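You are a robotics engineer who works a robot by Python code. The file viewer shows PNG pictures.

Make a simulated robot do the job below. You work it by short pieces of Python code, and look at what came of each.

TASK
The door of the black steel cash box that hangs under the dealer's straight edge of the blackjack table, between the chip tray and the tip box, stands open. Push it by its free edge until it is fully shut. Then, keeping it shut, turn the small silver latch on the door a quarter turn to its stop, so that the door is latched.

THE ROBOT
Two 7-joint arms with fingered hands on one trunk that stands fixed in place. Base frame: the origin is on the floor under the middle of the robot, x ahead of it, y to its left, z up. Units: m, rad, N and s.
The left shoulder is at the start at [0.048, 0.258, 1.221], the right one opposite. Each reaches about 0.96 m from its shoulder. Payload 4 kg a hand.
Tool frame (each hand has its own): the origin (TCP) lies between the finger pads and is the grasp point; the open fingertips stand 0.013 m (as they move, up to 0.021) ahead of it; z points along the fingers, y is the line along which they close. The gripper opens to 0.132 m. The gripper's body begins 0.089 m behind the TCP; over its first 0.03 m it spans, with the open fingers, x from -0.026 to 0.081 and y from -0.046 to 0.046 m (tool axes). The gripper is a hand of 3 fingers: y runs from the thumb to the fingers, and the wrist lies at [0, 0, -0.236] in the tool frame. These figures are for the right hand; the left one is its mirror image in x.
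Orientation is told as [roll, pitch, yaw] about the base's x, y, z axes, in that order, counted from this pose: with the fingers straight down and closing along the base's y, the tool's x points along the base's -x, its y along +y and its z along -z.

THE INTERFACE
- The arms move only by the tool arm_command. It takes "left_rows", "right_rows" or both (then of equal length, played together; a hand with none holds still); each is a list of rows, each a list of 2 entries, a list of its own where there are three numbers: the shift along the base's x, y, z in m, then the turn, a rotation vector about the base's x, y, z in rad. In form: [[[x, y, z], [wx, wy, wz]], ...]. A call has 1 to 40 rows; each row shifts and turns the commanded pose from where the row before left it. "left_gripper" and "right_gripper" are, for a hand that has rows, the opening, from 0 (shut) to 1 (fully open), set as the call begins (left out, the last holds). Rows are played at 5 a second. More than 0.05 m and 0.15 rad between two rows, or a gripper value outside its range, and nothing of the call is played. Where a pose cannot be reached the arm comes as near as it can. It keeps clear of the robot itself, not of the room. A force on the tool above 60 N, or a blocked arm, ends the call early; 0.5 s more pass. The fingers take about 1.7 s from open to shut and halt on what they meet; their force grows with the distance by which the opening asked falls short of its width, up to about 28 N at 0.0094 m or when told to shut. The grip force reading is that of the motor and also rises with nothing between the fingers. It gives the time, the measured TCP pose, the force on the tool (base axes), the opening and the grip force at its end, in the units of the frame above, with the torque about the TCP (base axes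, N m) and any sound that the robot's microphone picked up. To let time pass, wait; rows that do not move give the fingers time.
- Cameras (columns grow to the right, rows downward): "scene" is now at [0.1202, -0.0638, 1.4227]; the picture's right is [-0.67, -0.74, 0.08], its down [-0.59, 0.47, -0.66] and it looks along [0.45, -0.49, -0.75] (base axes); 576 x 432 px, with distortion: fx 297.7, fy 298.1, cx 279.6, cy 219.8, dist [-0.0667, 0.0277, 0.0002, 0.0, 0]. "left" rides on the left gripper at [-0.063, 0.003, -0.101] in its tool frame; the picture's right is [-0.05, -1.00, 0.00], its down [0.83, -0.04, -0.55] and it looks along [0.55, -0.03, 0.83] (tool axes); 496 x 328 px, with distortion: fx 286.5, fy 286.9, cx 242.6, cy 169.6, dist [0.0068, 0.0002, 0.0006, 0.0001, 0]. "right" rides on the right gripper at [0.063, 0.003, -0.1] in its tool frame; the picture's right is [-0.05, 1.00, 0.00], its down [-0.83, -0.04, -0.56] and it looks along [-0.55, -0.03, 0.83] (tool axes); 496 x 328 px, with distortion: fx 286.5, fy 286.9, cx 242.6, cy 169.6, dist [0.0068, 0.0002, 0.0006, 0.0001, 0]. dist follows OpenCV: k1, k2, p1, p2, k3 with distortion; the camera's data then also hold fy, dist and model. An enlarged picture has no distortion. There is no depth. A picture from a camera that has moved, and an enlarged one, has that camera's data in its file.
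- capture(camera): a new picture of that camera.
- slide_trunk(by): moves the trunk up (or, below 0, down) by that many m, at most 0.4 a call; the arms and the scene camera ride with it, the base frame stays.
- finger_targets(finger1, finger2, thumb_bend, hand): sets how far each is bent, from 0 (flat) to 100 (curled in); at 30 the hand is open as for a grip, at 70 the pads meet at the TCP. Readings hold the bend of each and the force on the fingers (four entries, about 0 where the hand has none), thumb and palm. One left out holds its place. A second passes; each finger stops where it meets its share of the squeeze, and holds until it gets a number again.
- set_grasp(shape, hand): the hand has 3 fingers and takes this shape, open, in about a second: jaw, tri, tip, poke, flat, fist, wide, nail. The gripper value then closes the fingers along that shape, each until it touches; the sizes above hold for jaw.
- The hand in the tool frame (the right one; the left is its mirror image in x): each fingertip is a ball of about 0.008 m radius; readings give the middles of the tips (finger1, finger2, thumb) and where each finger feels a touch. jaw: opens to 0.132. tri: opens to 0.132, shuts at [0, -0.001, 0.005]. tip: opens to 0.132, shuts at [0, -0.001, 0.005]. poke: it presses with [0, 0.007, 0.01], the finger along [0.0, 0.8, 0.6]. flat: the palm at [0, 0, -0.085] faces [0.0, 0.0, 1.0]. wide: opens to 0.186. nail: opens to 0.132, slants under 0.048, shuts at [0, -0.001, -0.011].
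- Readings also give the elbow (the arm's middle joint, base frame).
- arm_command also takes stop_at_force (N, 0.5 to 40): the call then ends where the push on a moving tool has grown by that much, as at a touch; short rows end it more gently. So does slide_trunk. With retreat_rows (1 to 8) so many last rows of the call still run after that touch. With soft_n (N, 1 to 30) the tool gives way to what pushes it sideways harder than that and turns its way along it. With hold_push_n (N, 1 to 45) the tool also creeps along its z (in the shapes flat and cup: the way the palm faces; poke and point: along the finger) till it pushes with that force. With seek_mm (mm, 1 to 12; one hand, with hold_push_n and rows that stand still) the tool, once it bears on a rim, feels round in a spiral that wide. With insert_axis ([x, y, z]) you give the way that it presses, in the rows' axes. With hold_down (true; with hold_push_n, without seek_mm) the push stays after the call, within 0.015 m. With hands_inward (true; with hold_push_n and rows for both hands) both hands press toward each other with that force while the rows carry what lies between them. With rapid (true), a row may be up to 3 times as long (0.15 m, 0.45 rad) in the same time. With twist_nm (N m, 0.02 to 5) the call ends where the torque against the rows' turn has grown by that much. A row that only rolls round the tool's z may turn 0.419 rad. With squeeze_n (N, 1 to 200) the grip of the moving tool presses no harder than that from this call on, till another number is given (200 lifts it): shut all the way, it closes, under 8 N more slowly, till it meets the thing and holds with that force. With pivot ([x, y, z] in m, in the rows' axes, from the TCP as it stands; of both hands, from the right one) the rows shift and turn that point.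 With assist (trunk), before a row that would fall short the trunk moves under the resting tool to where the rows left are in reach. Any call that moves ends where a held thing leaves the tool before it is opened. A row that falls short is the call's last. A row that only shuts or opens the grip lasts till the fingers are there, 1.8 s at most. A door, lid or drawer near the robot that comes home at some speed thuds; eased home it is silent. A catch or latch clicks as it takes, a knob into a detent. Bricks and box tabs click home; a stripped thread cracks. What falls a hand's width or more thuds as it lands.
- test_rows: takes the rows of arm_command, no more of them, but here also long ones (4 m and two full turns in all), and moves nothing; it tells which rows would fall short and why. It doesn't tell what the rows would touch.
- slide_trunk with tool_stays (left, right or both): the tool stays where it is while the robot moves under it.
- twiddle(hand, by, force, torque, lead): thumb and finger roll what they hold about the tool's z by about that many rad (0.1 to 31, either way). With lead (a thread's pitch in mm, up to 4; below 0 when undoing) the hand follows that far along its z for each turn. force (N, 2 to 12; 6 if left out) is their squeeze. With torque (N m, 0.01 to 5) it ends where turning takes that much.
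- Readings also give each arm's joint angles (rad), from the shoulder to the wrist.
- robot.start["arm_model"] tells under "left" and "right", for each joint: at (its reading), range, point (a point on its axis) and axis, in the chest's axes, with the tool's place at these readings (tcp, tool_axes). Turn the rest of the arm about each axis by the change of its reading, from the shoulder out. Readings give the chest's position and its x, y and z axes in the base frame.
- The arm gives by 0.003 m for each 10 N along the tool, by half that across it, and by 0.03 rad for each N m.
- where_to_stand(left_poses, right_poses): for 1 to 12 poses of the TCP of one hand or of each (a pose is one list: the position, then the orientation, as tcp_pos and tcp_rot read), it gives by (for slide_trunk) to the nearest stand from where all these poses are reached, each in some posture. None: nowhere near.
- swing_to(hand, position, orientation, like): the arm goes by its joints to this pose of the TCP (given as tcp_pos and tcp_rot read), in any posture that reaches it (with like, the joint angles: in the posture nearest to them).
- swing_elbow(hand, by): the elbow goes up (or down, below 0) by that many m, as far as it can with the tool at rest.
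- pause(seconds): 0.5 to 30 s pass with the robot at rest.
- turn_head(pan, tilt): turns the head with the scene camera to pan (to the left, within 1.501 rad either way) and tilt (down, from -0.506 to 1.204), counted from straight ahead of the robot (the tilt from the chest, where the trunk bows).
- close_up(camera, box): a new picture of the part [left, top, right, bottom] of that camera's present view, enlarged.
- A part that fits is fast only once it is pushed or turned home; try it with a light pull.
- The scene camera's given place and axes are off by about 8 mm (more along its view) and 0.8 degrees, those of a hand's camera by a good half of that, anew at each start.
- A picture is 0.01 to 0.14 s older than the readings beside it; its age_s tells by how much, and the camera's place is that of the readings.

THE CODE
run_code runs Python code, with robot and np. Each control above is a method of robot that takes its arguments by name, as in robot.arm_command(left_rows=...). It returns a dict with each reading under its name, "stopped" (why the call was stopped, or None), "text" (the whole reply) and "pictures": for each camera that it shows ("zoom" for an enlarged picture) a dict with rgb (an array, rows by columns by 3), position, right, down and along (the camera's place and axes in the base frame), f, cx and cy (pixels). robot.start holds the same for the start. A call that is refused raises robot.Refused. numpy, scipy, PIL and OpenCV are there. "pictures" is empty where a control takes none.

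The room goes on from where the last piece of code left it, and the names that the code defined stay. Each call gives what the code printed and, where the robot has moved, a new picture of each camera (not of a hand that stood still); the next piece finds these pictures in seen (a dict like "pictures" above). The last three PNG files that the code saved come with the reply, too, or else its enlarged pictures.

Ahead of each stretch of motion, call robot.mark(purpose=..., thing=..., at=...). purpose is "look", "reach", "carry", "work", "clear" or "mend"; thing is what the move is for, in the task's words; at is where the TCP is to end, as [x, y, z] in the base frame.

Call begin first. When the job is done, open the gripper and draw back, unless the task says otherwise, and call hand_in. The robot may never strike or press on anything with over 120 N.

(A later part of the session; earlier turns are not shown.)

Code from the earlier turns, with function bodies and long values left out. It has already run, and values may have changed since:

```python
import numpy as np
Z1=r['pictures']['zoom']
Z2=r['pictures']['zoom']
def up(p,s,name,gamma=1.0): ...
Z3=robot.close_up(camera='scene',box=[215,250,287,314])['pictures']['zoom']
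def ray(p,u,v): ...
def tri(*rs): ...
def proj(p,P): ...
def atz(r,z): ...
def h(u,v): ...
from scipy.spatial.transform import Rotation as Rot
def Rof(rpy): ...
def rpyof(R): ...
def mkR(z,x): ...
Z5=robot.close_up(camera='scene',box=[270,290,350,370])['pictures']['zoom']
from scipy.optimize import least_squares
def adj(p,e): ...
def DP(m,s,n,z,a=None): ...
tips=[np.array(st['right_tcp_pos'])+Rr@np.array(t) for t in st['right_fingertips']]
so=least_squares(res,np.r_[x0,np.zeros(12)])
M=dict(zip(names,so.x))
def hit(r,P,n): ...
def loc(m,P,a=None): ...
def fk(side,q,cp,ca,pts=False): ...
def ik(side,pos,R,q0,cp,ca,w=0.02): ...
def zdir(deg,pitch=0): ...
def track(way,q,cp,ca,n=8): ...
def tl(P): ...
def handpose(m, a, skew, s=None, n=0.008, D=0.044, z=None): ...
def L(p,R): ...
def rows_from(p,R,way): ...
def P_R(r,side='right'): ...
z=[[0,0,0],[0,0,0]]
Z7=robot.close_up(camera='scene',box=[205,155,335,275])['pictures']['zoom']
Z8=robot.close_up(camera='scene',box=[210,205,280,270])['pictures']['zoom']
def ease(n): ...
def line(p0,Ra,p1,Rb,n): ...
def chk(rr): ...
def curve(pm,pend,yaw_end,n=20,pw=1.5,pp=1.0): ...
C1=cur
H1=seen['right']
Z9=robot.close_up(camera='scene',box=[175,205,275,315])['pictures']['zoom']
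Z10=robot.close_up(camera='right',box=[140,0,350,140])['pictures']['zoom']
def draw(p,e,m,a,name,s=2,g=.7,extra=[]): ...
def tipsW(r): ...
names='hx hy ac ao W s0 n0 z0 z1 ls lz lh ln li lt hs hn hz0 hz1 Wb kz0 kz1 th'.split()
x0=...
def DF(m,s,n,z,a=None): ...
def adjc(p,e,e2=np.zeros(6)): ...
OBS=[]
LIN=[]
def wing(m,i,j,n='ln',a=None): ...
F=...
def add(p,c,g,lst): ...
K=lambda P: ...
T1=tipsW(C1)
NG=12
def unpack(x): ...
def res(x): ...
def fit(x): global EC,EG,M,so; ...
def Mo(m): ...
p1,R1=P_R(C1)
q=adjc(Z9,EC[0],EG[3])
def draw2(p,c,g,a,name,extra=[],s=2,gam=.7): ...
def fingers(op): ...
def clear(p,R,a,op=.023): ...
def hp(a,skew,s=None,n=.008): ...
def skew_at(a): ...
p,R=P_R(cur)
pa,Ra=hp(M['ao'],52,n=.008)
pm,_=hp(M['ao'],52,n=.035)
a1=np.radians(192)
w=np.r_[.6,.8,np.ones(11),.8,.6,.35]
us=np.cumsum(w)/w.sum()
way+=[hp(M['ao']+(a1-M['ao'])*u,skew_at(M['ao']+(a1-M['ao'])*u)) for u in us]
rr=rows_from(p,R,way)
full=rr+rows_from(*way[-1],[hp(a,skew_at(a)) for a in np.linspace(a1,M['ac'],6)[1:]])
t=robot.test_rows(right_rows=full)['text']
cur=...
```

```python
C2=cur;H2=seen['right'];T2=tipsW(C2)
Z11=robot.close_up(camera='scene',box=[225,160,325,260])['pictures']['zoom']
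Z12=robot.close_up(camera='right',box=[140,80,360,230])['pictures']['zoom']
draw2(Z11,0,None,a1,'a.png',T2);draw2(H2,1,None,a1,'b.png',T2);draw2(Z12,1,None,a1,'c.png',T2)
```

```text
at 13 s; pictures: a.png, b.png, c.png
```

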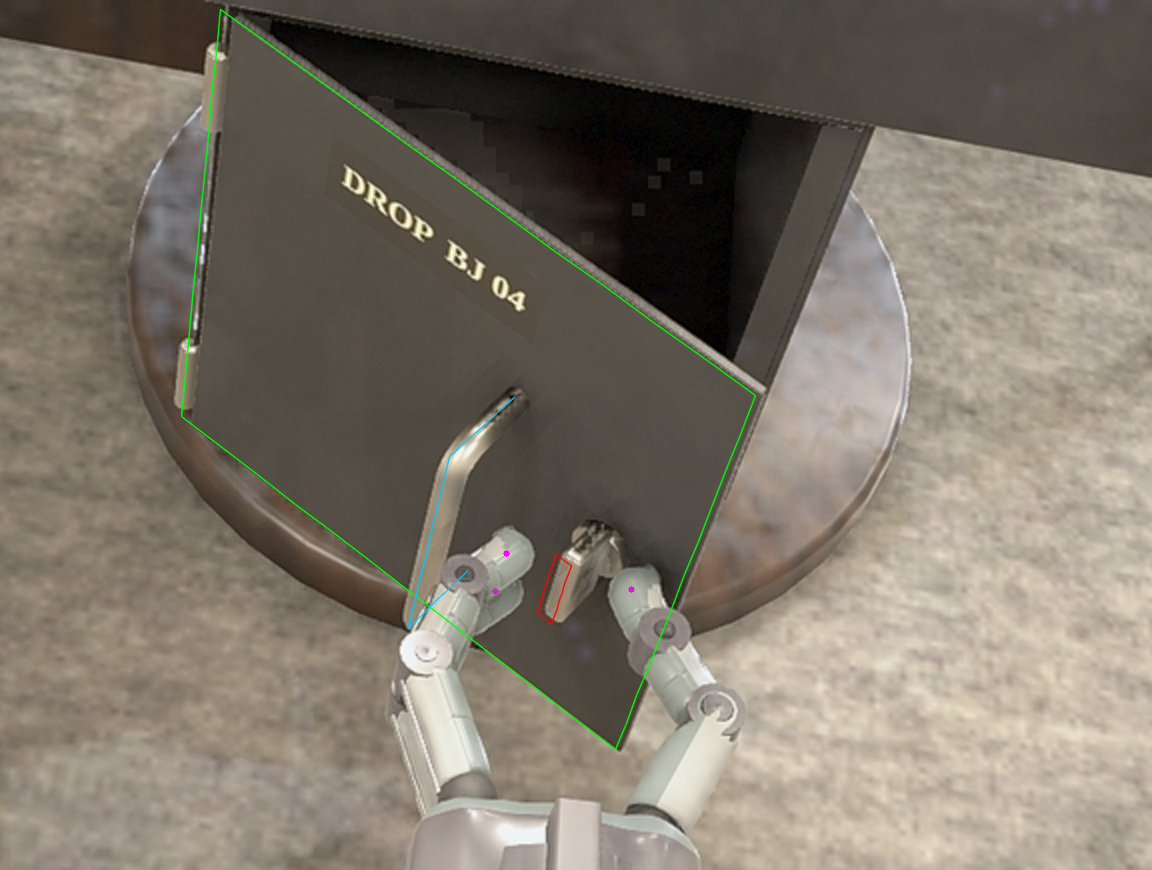

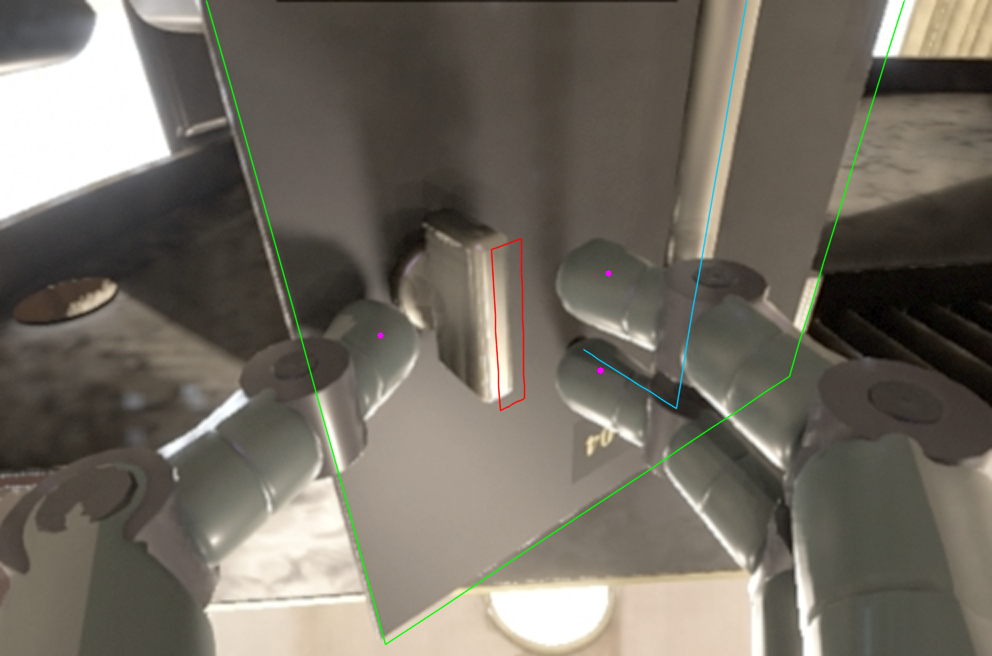

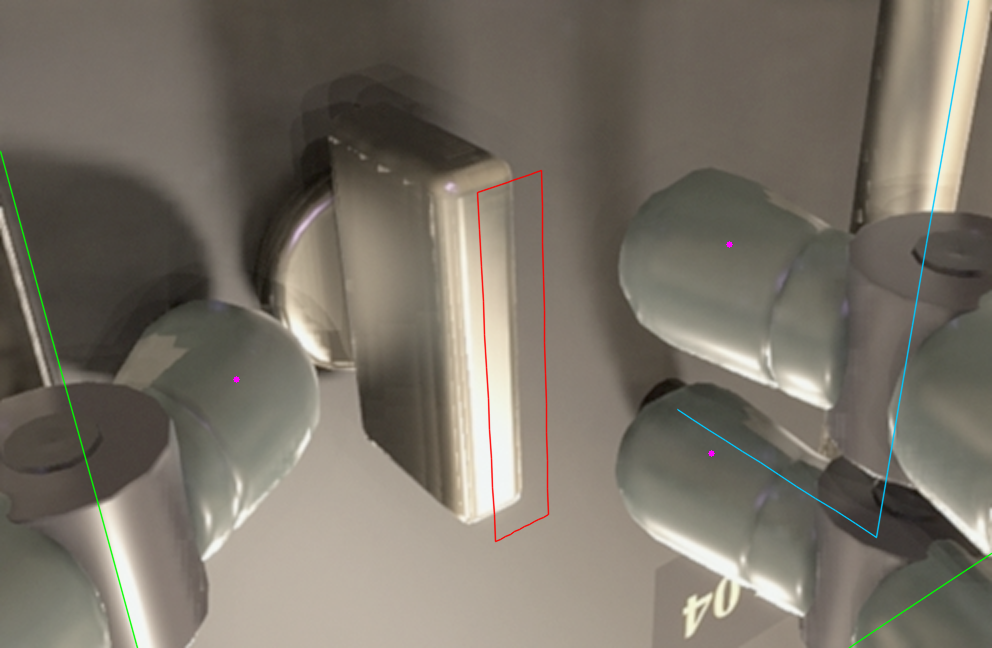

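```python
def newpar(nm,val):
    global names
    x=np.insert(so.x,len(names),val);names=names+[nm];so.x=x
def at(k,an):
    return lambda m:F[k]({**m,'ao':m[an]})
newpar('a2',a1+.01)
add(Z11,0,5,[(at('ft','a2'),760,394,1),(at('fb','a2'),619,750,1),(at('hb','a2'),191,421,2),(at('h1','a2'),518,399,2),(at('h2','a2'),455,457,3),('k1',216,50,1.5),(K(T2[1]),508,553,3),(K(T2[2]),635,590,3),(at('wtn','a2'),575,565,2),(at('wtf','a2'),560,554,2),(at('wbn','a2'),558,624,2)])
LIN.append((Z11,0,5,F['box'],lambda m:F['box'](m)+[0,0,.2],873,128,1))
add(H2,1,6,[(at('ft','a2'),383,636,1),(K(T2[2]),379,339,3),(K(T2[0]),601,281,3),(K(T2[1]),592,376,3)])
LIN.append((H2,1,6,at('ft','a2'),at('fb','a2'),207,10,1));LIN.append((H2,1,6,at('ft','a2'),at('fb','a2'),296,335,1))
LIN.append((H2,1,6,at('ht','a2'),at('hb','a2'),880,20,1.5))
LIN.append((H2,1,6,at('h2','a2'),at('h3','a2'),728,0,1.5));LIN.append((H2,1,6,at('h2','a2'),at('h3','a2'),697,240,1.5))
add(Z12,1,6,[(at('wbn','a2'),447,185,2.5),(at('wbf','a2'),513,160,2.5),(at('wtn','a2'),469,528,2.5),(at('wtf','a2'),523,500,2.5),(at('wbni','a2'),328,135,2),(at('wtni','a2'),363,440,2)])
fit(so.x);print(np.degrees(M['a2']))
print([loc(M,t,M['a2'])-[0,M['n0'],0] for t in T2])
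draw2(Z12,1,6,M['a2'],'c.png',T2)
```

```text
{'hx': (0.6763, 0.0014), 'hy': (-0.4478, 0.0012), 'ac': (3.933, 0.0064), 'ao': (2.7067, 0.0043), 'W': (0.2186, 0.0013), 's0': (0.0043, 0.0013), 'n0': (-0.0007, 0.0009), 'z0': (0.4435, 0.0016), 'z1': (0.6675, 0.0011), 'ls': (0.1863, 0.0012), 'lz': (0.5513, 0.0007), 'lh': (0.0367, 0.0005), 'ln': (0.0267, 0.0004), 'li': (0.0071, 0.0005), 'lt': (0.0068, 0.0004), 'hs': (0.1394, 0.0012), 'hn': (0.0348, 0.0006), 'hz0': (0.4821, 0.0026), 'hz1': (0.5904, 0.0011), 'Wb': (0.2201, 0.0013), 'kz0': (0.6135, 0.0016), 'kz1': (0.6498, 0.0015), 'th': (0.0033, 0.0004), 'a2': (3.3546, 0.006)}
[225.34231237 155.08136077] [[-0.0011 -0.0026 -0.012   0.0114 -0.0021 -0.0056]
 [ 0.0005 -0.0057  0.0063  0.0007 -0.0016  0.0021]] [[-0.0005 -0.0004 -0.0002  0.0001 -0.0002  0.0004]
 [ 0.0004  0.     -0.0004 -0.0001  0.      0.0013]
 [ 0.0004  0.0003 -0.0001 -0.0002 -0.0001  0.0005]
 [ 0.0001  0.0002  0.0005 -0.0006  0.0006  0.0006]
 [ 0.     -0.0011 -0.      0.0007 -0.0022 -0.0004]
 [ 0.0001 -0.     -0.      0.0001 -0.0008 -0.0006]]
big [(54, -2.1), (76, -3.4), (78, -4.1), (78, -4.4), (80, -2.2), (89, -1.9)] 78
192.2068076724955
[array([0.169     , 0.03736077, 0.5421    ]), array([0.1687    , 0.03676077, 0.565     ]), array([0.2055    , 0.01146077, 0.554     ])]
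at 13 s; pictures: c.png
```

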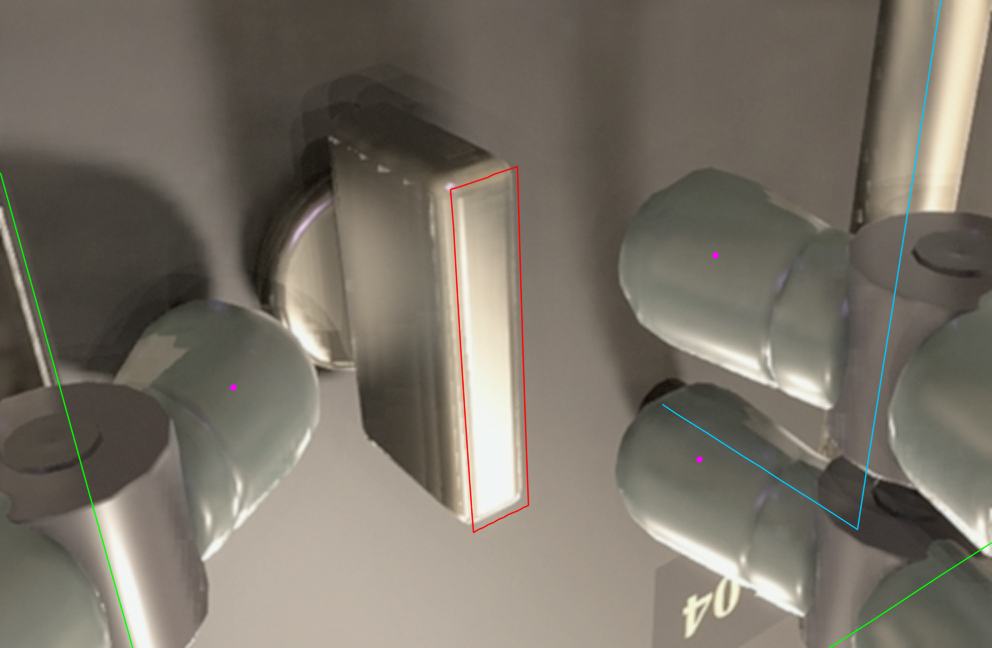

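```python
def hp(a,skew,s=None,n=.009):
    s=M['W']-.0105 if s is None else s
    R=mkR(zdir(np.degrees(a)+90+skew),[0,0,-1])
    return DF(M,s,n,M['lz'],a)-R@np.array([0,-.0225,.0048]),R
p,R=P_R(cur)
aa=list(np.linspace(a1,M['ac']-.06,19)[1:])+list(M['ac']-.06+.0095*np.arange(1,12))
way=[hp(a,max(20,skew_at(a+.05*min(1,i/10)))) for i,a in enumerate(aa)]
e=p-hp(a1,skew_at(a1))[0];print(e)
way=[(pp+e*max(0,1-(i+1)/6),RR) for i,(pp,RR) in enumerate(way)]
rr=rows_from(p,R,way)
print(clear(*hp(M['ac'],20),M['ac']),hp(M['ac'],20)[0])
t=robot.test_rows(right_rows=rr)['text'];print(t,chk(rr))
if t.startswith('every row'):
    robot.mark(purpose='work',thing='cash box door, pushed by its free edge',at=[float(a) for a in hp(M['ac'],20)[0]])
    cur=robot.arm_command(right_rows=rr,stop_at_force=5);print(cur['text'])
    print([loc(M,t)-[0,M['n0'],0] for t in tipsW(cur)])
```

```text
[0.00221815 0.00219315 0.0024004 ]
('fingers door/wing/handle', [16.4, 9.7, 9.3], 'thumb', [0.7, 10.9, 60.9]) [ 0.52911852 -0.56745545  0.5512996 ]
every row is in reach
right fingertips at the last pose, as now bent (base frame): [[0.546, -0.556, 0.538], [0.546, -0.556, 0.562], [0.528, -0.597, 0.55]] (np.float64(0.0062), np.float64(0.019), 29)
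time_s: 19.7
left_tcp_pos: [0.4079, 0.1615, 0.6601]
left_tcp_rot: [0.002, 0.0, -0.001]
left_wrist_force: [0.5, 0.0, 0.6]
left_moment: [-0.02, -0.02, 0.01]
left_opening: 0.1318
left_grasp_force: 0.1
left_shape: jaw
left_bend: [30.0, 30.0, 30.0]
left_finger forces: [0.0, 0.0, 0.0, 0.0, 0.1, 0.1]
left_fingertips: [[-0.0109, 0.0736, 0.0052], [0.012, 0.0734, 0.0052], [-0.0003, -0.0746, 0.0036]]
left_joint angles: [0.293, 0.452, -0.682, 2.335, 0.387, -2.011, 2.477]
left_elbow: [0.1282, 0.3902, 0.764]
right_tcp_pos: [0.5267, -0.568, 0.5494]
right_tcp_rot: [1.764, -1.566, -2.185]
right_wrist_force: [-1.1, 1.1, -0.2]
right_moment: [0.0, 0.01, -0.05]
right_opening: 0.0277
right_grasp_force: 0.0
right_shape: jaw
right_bend: [62.0, 62.0, 61.0]
right_finger forces: [0.0, 0.1, 0.0, 0.0, 1.6, 0.0]
right_fingertips: [[0.0115, 0.0223, 0.0044], [-0.0114, 0.0221, 0.005], [-0.0002, -0.0225, 0.0048]]
right_touch: [-, -, [0.0005, -0.026, 0.0128]]
right_joint angles: [0.182, 0.939, -0.841, 1.127, -1.47, -1.107, 1.279]
right_elbow: [0.0994, -0.5152, 0.8571]
right joints allow a turn about the tool's z of: [1.571, -4.189]
trunk travel left (down, up): [-0.128, 0.334]
chest position: [0.0666, -0.0009, 1.089]
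chest axes: [[0.9591, 0.0004, -0.283], [-0.0001, 1.0, 0.0012], [0.283, -0.0011, 0.9591]]
head pan, tilt: [-0.742, 0.764]
stopped in row 27 (right hand): the force on the tool changed by as much as was asked; the commanded pose now lies on the row's line, as far along as the tool got
[array([0.1682    , 0.02626077, 0.538     ]), array([0.1683    , 0.02556077, 0.5609    ]), array([0.2101    , 0.01016077, 0.5495    ])]
at 20 s; pictures: scene, right
```

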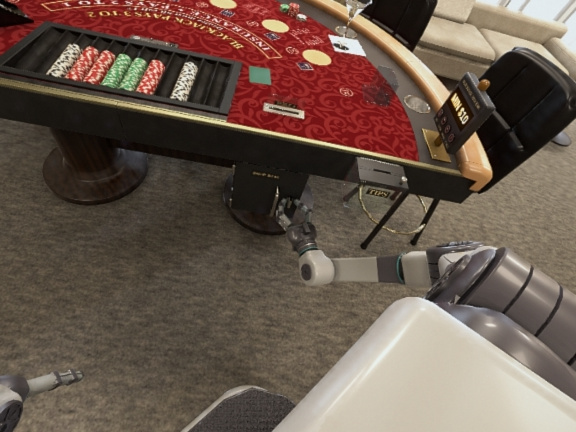

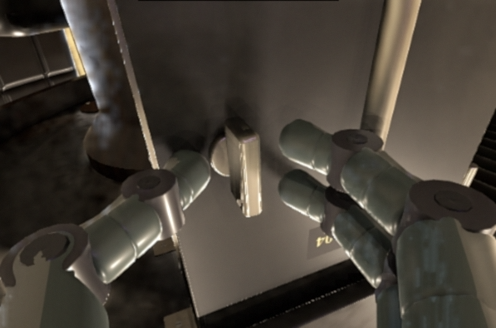

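```python
C3=cur;H3=seen['right'];T3=tipsW(C3)
Z13=robot.close_up(camera='scene',box=[228,155,328,235])['pictures']['zoom']
Z14=robot.close_up(camera='right',box=[140,85,360,235])['pictures']['zoom']
up(Z13,2,'a.png',.6);draw2(H3,1,None,M['ac'],'b.png',T3);draw2(Z14,1,None,M['ac'],'c.png',T3)
```

```text
at 20 s; pictures: a.png, b.png, c.png
```

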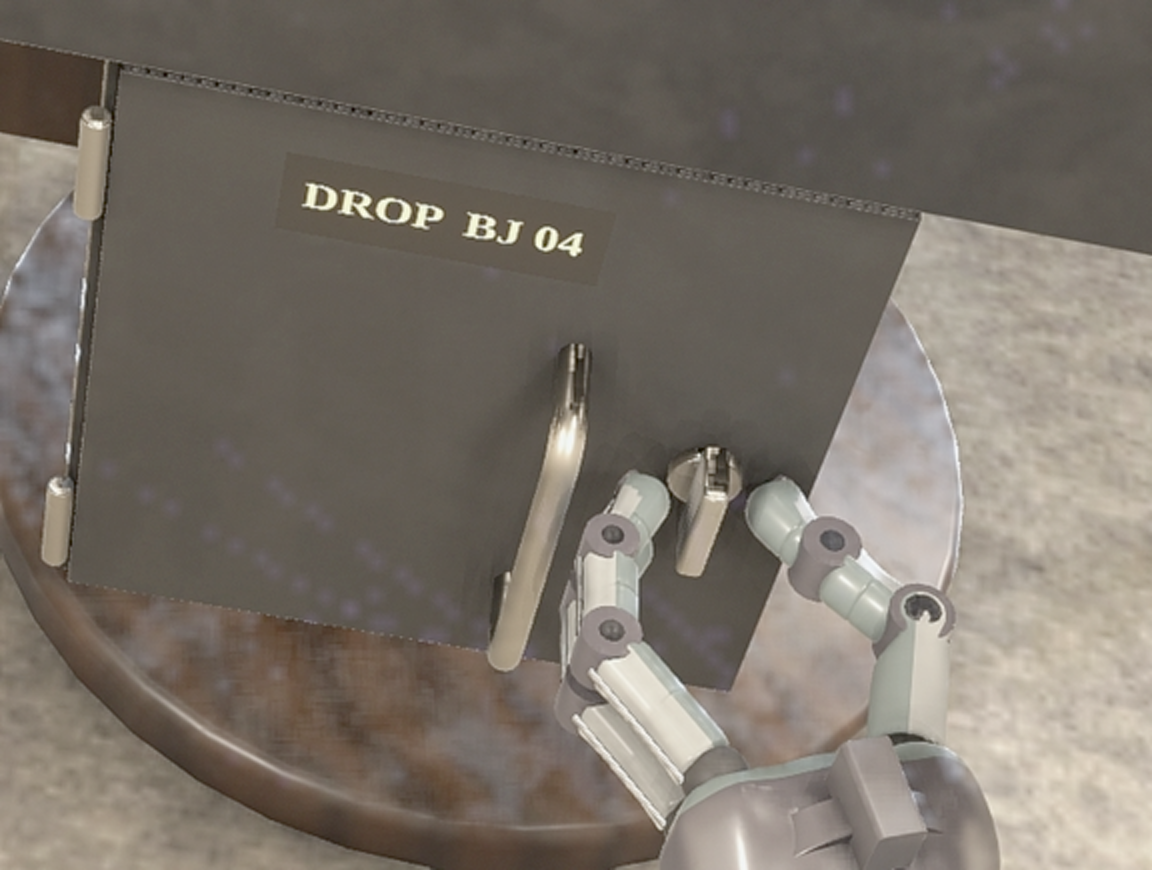

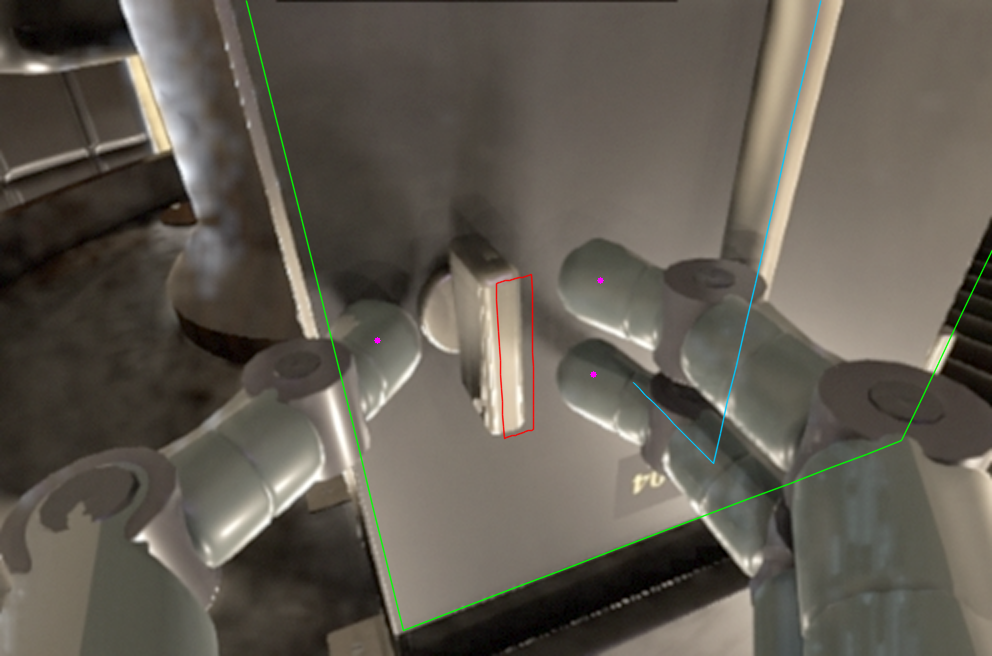

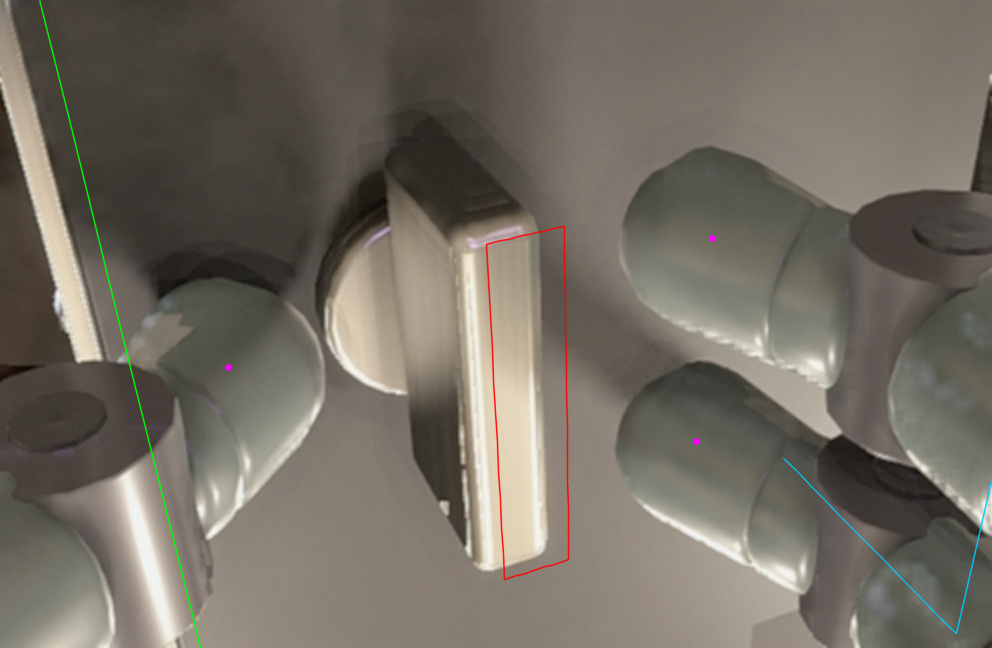

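```python
q=adjc(Z2,EC[1],EG[1])
for nm,P in[('axis',DF(M,M['ls'],-.012,M['lz'])),('30 below',DF(M,M['ls'],-.012,M['lz']-.03)),('30 above',DF(M,M['ls'],-.012,M['lz']+.03))]:print(nm,(proj(q,P)*2).round())
nC=DP(M,0,1,0,M['ac'])-DP(M,0,0,0,M['ac']);print(nC)
robot.mark(purpose='reach',thing='small silver latch',at=[float(a) for a in cur['right_tcp_pos']])
cur=robot.arm_command(right_rows=[z]*3,right_gripper=0.0,squeeze_n=22,hold_push_n=4,insert_axis=[float(a) for a in -nC]);print(cur['text'])
print([loc(M,t)-[0,M['n0'],0] for t in tipsW(cur)])
Z15=robot.close_up(camera='scene',box=[255,175,325,235])['pictures']['zoom']
Z16=robot.close_up(camera='right',box=[140,85,360,235])['pictures']['zoom']
up(Z15,2,'a.png',.6);up(Z16,2,'b.png',.7)
```

```text
axis [703. 352.]
30 below [706. 286.]
30 above [699. 426.]
[-0.71131873  0.70286959  0.        ]
time_s: 22.2
left_tcp_pos: [0.4077, 0.1615, 0.6601]
left_tcp_rot: [0.002, 0.0, -0.001]
left_wrist_force: [-0.8, -0.4, -0.1]
left_mean force: [0.14, -0.24, 0.24]
left_moment: [0.02, 0.02, 0.0]
left_opening: 0.1318
left_grasp_force: 0.1
left_shape: jaw
left_bend: [30.0, 30.0, 30.0]
left_finger forces: [0.0, 0.0, 0.1, 0.0, 0.0, 0.0]
left_fingertips: [[-0.0109, 0.0736, 0.0052], [0.012, 0.0734, 0.0052], [-0.0003, -0.0746, 0.0036]]
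left_joint angles: [0.293, 0.454, -0.682, 2.335, 0.387, -2.011, 2.477]
left_elbow: [0.1282, 0.3902, 0.764]
right_tcp_pos: [0.5266, -0.5692, 0.5498]
right_tcp_rot: [0.965, -1.566, -1.392]
right_wrist_force: [-4.8, 1.5, -0.2]
right_mean force: [-4.86, 0.31, -0.09]
right_moment: [0.0, 0.0, -0.36]
right_opening: 0.0076
right_grasp_force: 22.0
right_shape: jaw
right_bend: [69.0, 69.0, 67.0]
right_finger forces: [9.8, 9.9, 0.1, 0.0, 23.2, 0.0]
right_fingertips: [[0.012, 0.01, 0.0056], [-0.0117, 0.0106, 0.0047], [-0.0001, -0.0125, 0.0037]]
right_touch: [[0.0118, 0.0056, 0.0029], [-0.0126, 0.0056, 0.0031], [-0.0005, -0.0137, 0.0142]]
right_joint angles: [0.182, 0.939, -0.841, 1.129, -1.466, -1.103, 1.278]
right_elbow: [0.0991, -0.5201, 0.8635]
right joints allow a turn about the tool's z of: [1.571, -4.189]
trunk travel left (down, up): [-0.128, 0.334]
chest position: [0.0663, -0.0009, 1.089]
chest axes: [[0.9592, 0.0003, -0.2828], [0.0, 1.0, 0.0012], [0.2828, -0.0012, 0.9592]]
head pan, tilt: [-0.742, 0.764]
[array([0.1802    , 0.02006077, 0.5378    ]), array([0.1801    , 0.02096077, 0.5615    ]), array([0.202     , 0.01396077, 0.5498    ])]
at 22 s; pictures: scene, right, a.png, b.png
```

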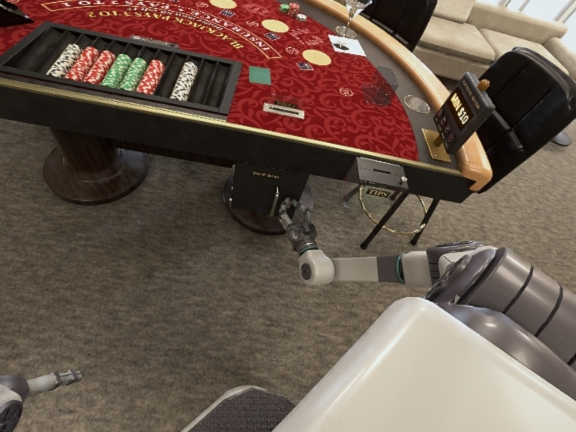

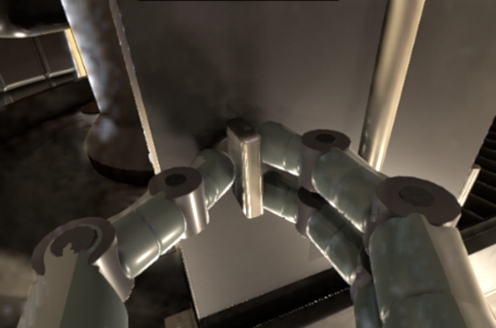

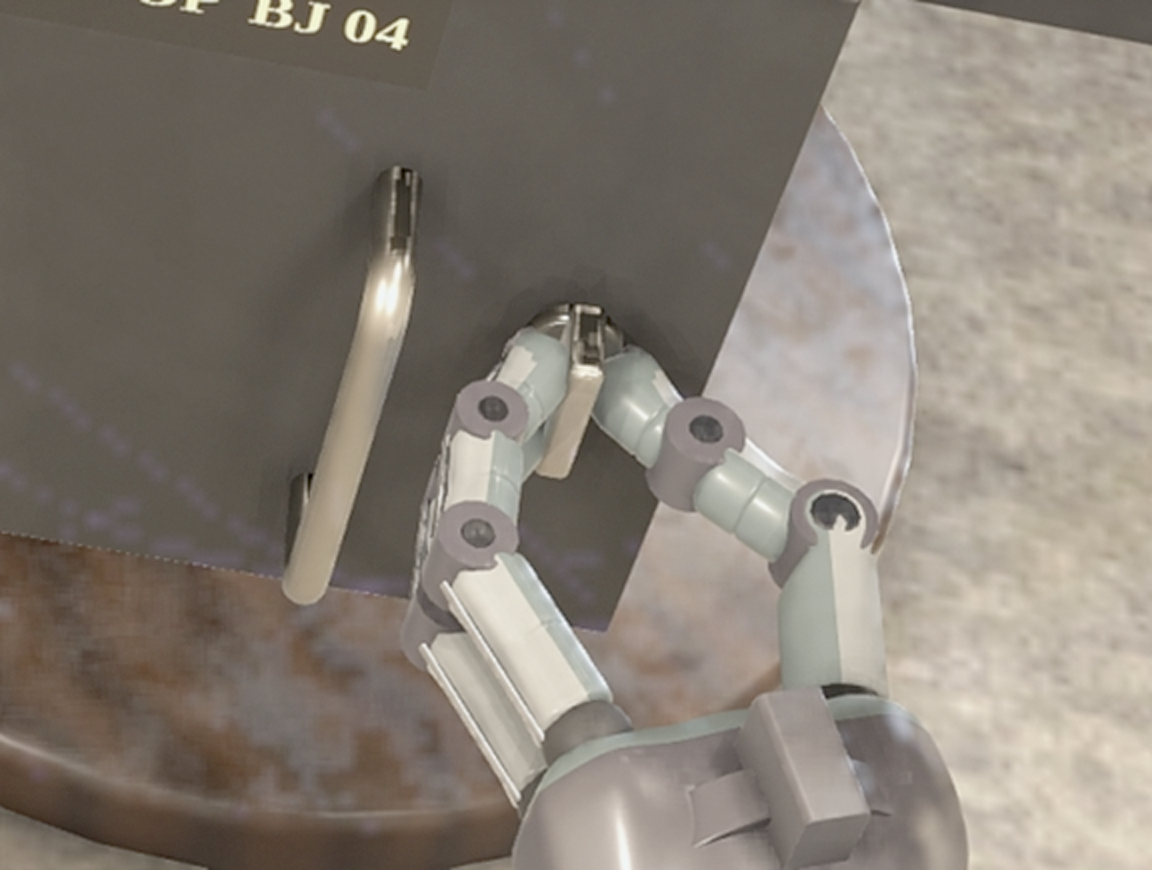

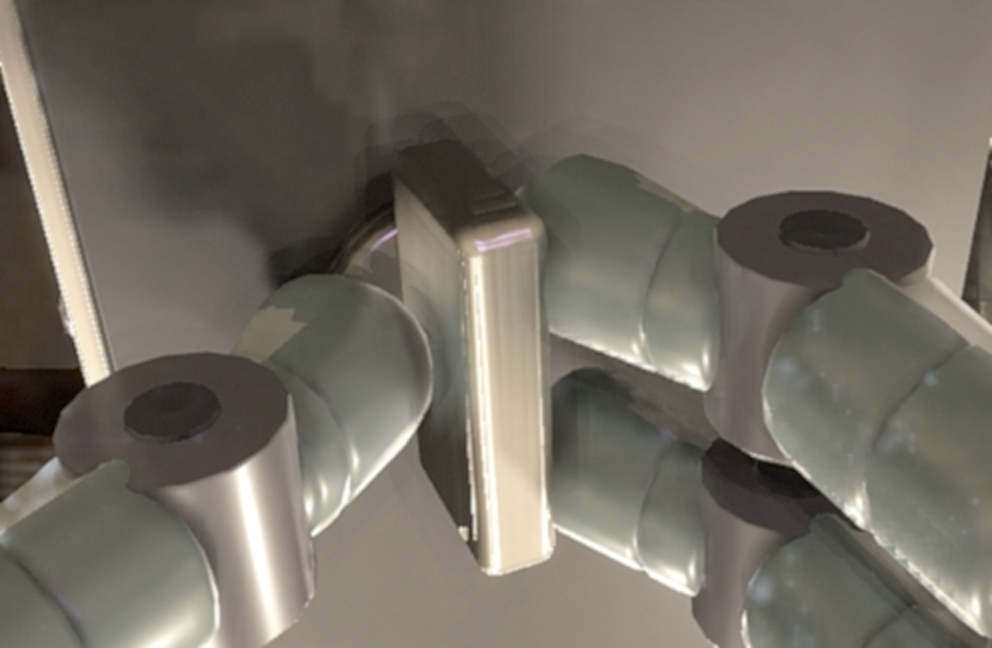

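```python
p,R=P_R(cur)
piv=R@np.array([0,.008,.004])
robot.mark(purpose='reach',thing='small silver latch',at=[float(a) for a in p+0.002*nC])
cur=robot.arm_command(right_rows=[[[0,0,0],[0,0,-np.radians(a)]] for a in (2,3,3,3,2)]+[z],pivot=[float(a) for a in piv],right_gripper=0.0,squeeze_n=14,hold_push_n=4,insert_axis=[float(a) for a in -nC]);print(cur['text'])
print([loc(M,t)-[0,M['n0'],0] for t in tipsW(cur)])
Z15=robot.close_up(camera='scene',box=[255,175,325,235])['pictures']['zoom']
Z16=robot.close_up(camera='right',box=[140,85,360,235])['pictures']['zoom']
up(Z15,2,'a.png',.6);up(Z16,2,'b.png',.7)
```

```text
time_s: 23.6
left_tcp_pos: [0.4077, 0.1616, 0.6601]
left_tcp_rot: [0.002, 0.0, -0.001]
left_wrist_force: [0.2, -0.1, 0.1]
left_moment: [0.03, 0.04, 0.0]
left_opening: 0.1318
left_grasp_force: 0.0
left_shape: jaw
left_bend: [30.0, 30.0, 30.0]
left_finger forces: [0.1, 0.0, 0.1, 0.0, 0.1, 0.0]
left_fingertips: [[-0.0109, 0.0736, 0.0052], [0.012, 0.0734, 0.0052], [-0.0003, -0.0746, 0.0036]]
left_joint angles: [0.293, 0.452, -0.684, 2.335, 0.386, -2.011, 2.477]
left_elbow: [0.1282, 0.3902, 0.764]
right_tcp_pos: [0.529, -0.5675, 0.5498]
right_tcp_rot: [1.295, -1.565, -1.934]
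right_wrist_force: [-1.0, 3.4, -0.9]
right_moment: [-0.01, 0.04, 0.03]
right_opening: 0.0075
right_grasp_force: 14.1
right_shape: jaw
right_bend: [70.0, 70.0, 68.0]
right_finger forces: [6.1, 6.2, 0.0, 0.0, 10.7, 0.0]
right_fingertips: [[0.012, 0.0084, 0.0037], [-0.0126, 0.0092, 0.004], [-0.0005, -0.0115, 0.0027]]
right_touch: [[0.0108, 0.0038, 0.0028], [-0.0121, 0.0045, 0.0036], [0.0001, -0.004, 0.0041]]
right_joint angles: [0.175, 0.826, -0.757, 1.154, -1.306, -1.173, 1.066]
right_elbow: [0.0997, -0.4967, 0.8315]
right joints allow a turn about the tool's z of: [1.92, -4.014]
trunk travel left (down, up): [-0.128, 0.334]
chest position: [0.0678, -0.0017, 1.0881]
chest axes: [[0.9591, 0.0003, -0.2829], [-0.0001, 1.0, 0.0007], [0.2829, -0.0006, 0.9591]]
head pan, tilt: [-0.742, 0.764]
[array([0.1798    , 0.01876077, 0.5378    ]), array([0.1791    , 0.01856077, 0.5624    ]), array([0.1997    , 0.01696077, 0.5502    ])]
at 24 s; pictures: scene, right, a.png, b.png
```

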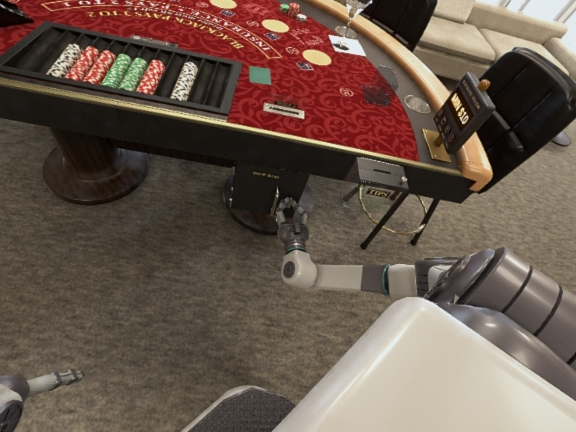

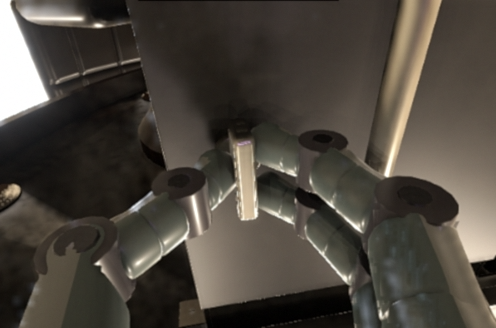

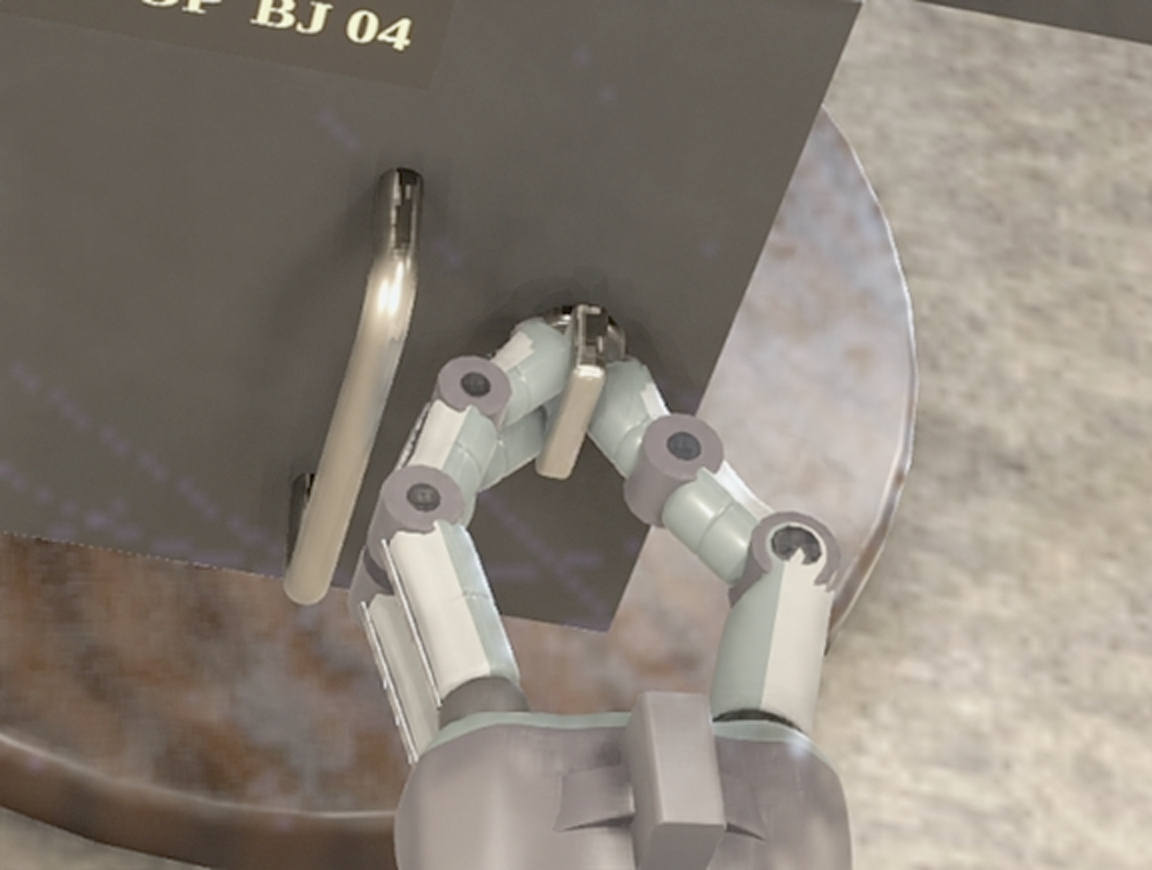

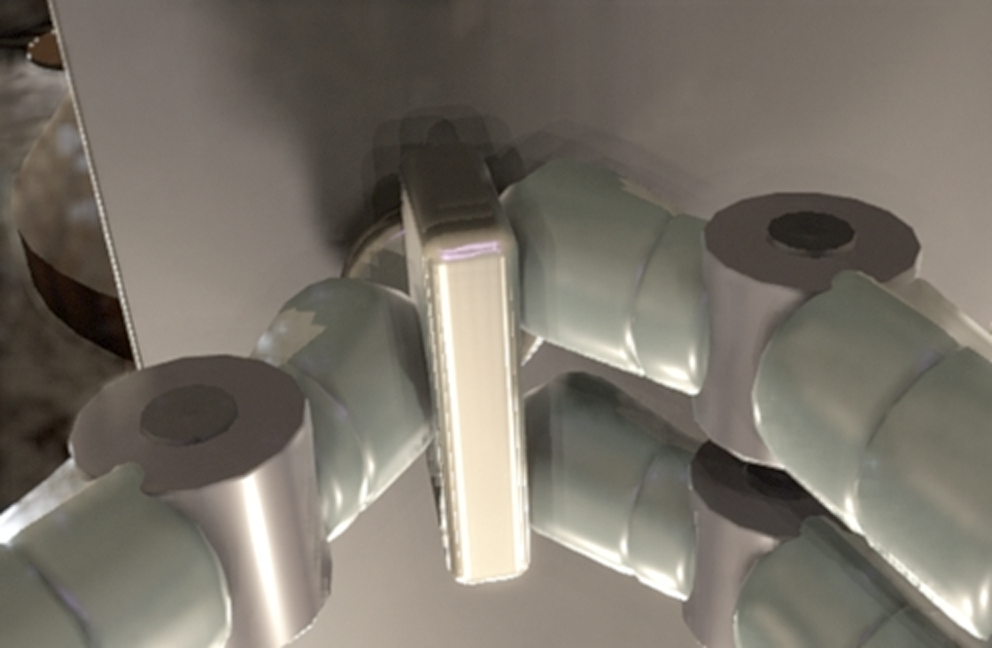

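```python
p,R=P_R(cur);Rgrip=R;pgrip=p
piv=R@np.array([-.001,0,.003])
angs=[.04,.07]+[.1]*12+[.07,.05]+[.035]*9
print(sum(angs))
rr=[[[0,0,0],[float(a) for a in nC*a_]] for a_ in angs]
t=robot.test_rows(right_rows=rr)['text'];print(t)
if t.startswith('every row'):
    robot.mark(purpose='work',thing='small silver latch, a quarter turn',at=[float(a) for a in p])
    cur=robot.arm_command(right_rows=rr,pivot=[float(a) for a in piv],right_gripper=0.0,squeeze_n=22,hold_push_n=4,insert_axis=[float(a) for a in -nC],twist_nm=0.2);print(cur['text'])
    print('turned',np.degrees(Rot.from_matrix(P_R(cur)[1]@Rgrip.T).as_rotvec()@nC),'torque',np.array(cur['right_moment'])@nC)
    print([loc(M,t)-[0,M['n0'],0] for t in tipsW(cur)])
    Z15=robot.close_up(camera='scene',box=[255,175,325,235])['pictures']['zoom']
    Z16=robot.close_up(camera='right',box=[140,85,360,235])['pictures']['zoom']
    up(Z15,2,'a.png',.6);up(Z16,2,'b.png',.7)
```

```text
1.745
every row is in reach
right fingertips at the last pose, as now bent (base frame): [[0.522, -0.581, 0.543], [0.539, -0.564, 0.539], [0.534, -0.571, 0.561]]
time_s: 29.3
left_tcp_pos: [0.4078, 0.1614, 0.66]
left_tcp_rot: [0.002, 0.0, -0.001]
left_wrist_force: [0.0, 0.4, 0.7]
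left_moment: [0.0, 0.02, -0.04]
left_opening: 0.1318
left_grasp_force: 0.1
left_shape: jaw
left_bend: [30.0, 30.0, 30.0]
left_finger forces: [0.1, 0.1, 0.0, 0.1, 0.1, 0.0]
left_fingertips: [[-0.0109, 0.0736, 0.0052], [0.012, 0.0734, 0.0052], [-0.0003, -0.0746, 0.0036]]
left_joint angles: [0.293, 0.452, -0.682, 2.335, 0.386, -2.011, 2.477]
left_elbow: [0.1282, 0.3902, 0.764]
right_tcp_pos: [0.5289, -0.5683, 0.5503]
right_tcp_rot: [-1.428, 0.164, 0.793]
right_wrist_force: [-2.3, 3.8, -0.1]
right_moment: [0.15, -0.13, -0.03]
right_opening: 0.0069
right_grasp_force: 22.1
right_shape: jaw
right_bend: [68.0, 70.0, 68.0]
right_finger forces: [14.6, 8.5, 0.0, 0.0, 20.3, 0.1]
right_fingertips: [[0.0124, 0.0107, 0.0051], [-0.0115, 0.0086, 0.0039], [0.0002, -0.0099, 0.0034]]
right_touch: [[0.0121, 0.0067, 0.0046], [-0.011, 0.0015, 0.0035], [-0.0009, -0.0038, 0.0039]]
right_joint angles: [0.213, 0.86, -0.827, 1.306, -0.977, -1.234, -0.876]
right_elbow: [0.1064, -0.4991, 0.837]
right joints allow a turn about the tool's z of: [4.014, -2.269]
trunk travel left (down, up): [-0.128, 0.334]
chest position: [0.0682, -0.0021, 1.088]
chest axes: [[0.959, 0.0003, -0.2833], [-0.0001, 1.0, 0.001], [0.2833, -0.001, 0.959]]
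head pan, tilt: [-0.742, 0.764]
turned 99.70004160739906 torque -0.19807085655415918
[array([0.2034    , 0.01726077, 0.5412    ]), array([0.1795    , 0.01816077, 0.5395    ]), array([0.188     , 0.01596077, 0.5595    ])]
at 29 s; pictures: scene, right, a.png, b.png
```

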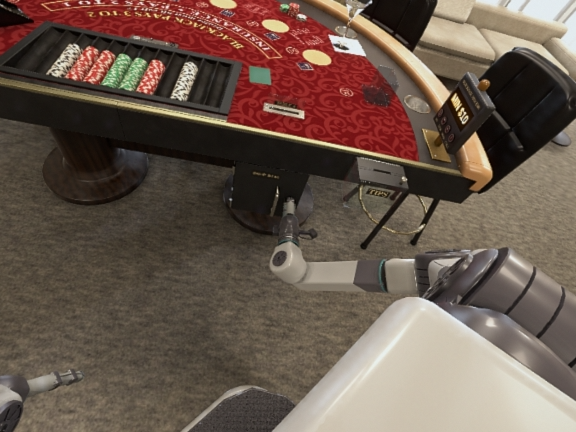

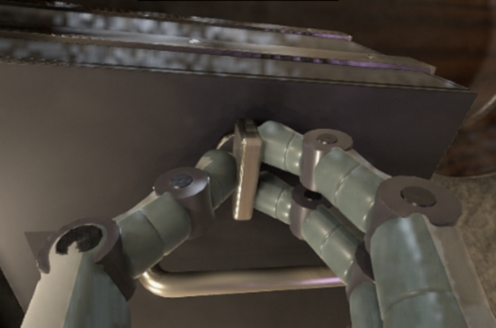

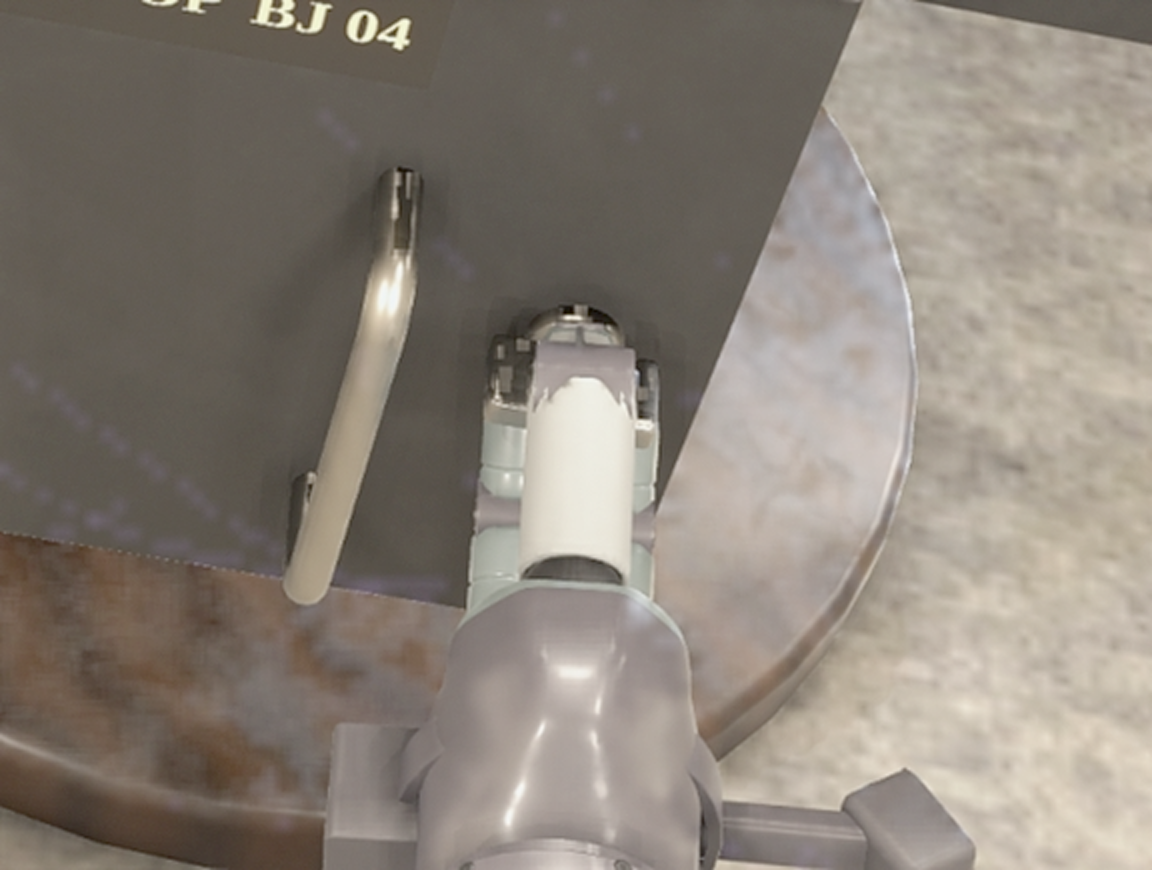

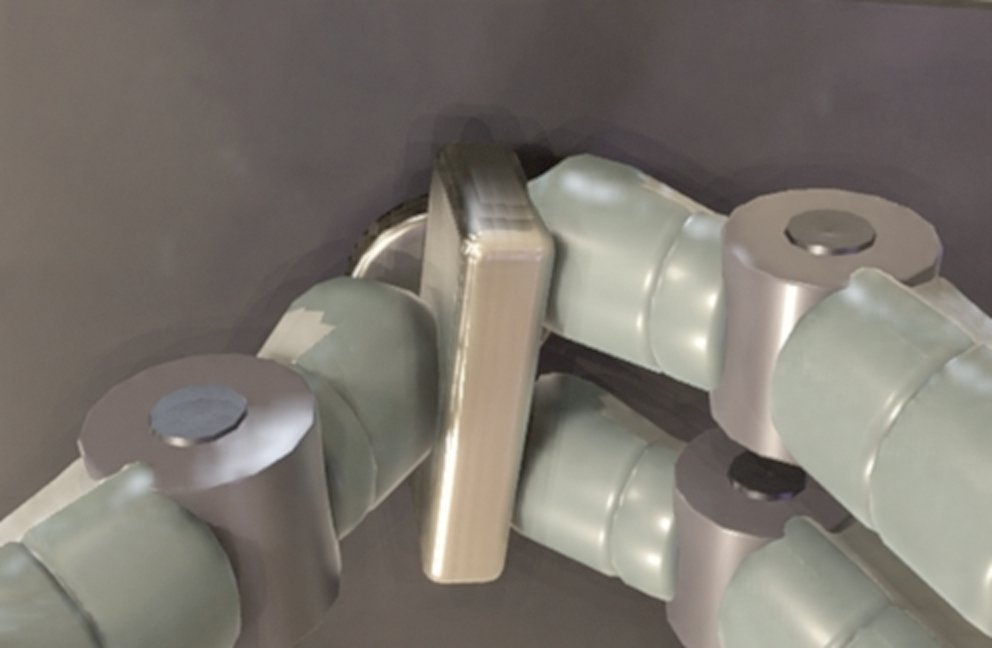

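```python
q=adjc(Z16,EC[1]);P0=DF(M,0,M['ln'],0,M['ac'])
A,B=[loc(M,hit(ray(q,*h(*uv)),P0,nC)) for uv in[(509,255),(463,578)]]
print(A,B,'wing from upright',90+np.degrees(np.arctan2(A[2]-B[2],A[0]-B[0])))
q=adjc(seen['right'],EC[1]);P0=DF(M,0,0,0,M['ac'])
A,B=[loc(M,hit(ray(q,*uv),P0,nC)) for uv in[(0,63),(470,92)]]
print(A,B,'free edge tilt',np.degrees(np.arctan2(A[0]-B[0],A[2]-B[2])))
Z17=robot.close_up(camera='right',box=[200,10,496,140])['pictures']['zoom'];up(Z17,2,'a.png',.7)
```

```text
[0.2047 0.0261 0.5496] [0.1701 0.0261 0.5495] wing from upright 90.1655942774028
[ 0.2188 -0.0007  0.6356] [ 0.2209 -0.0007  0.4456] free edge tilt -0.6332433570168254
at 29 s; pictures: a.png
```

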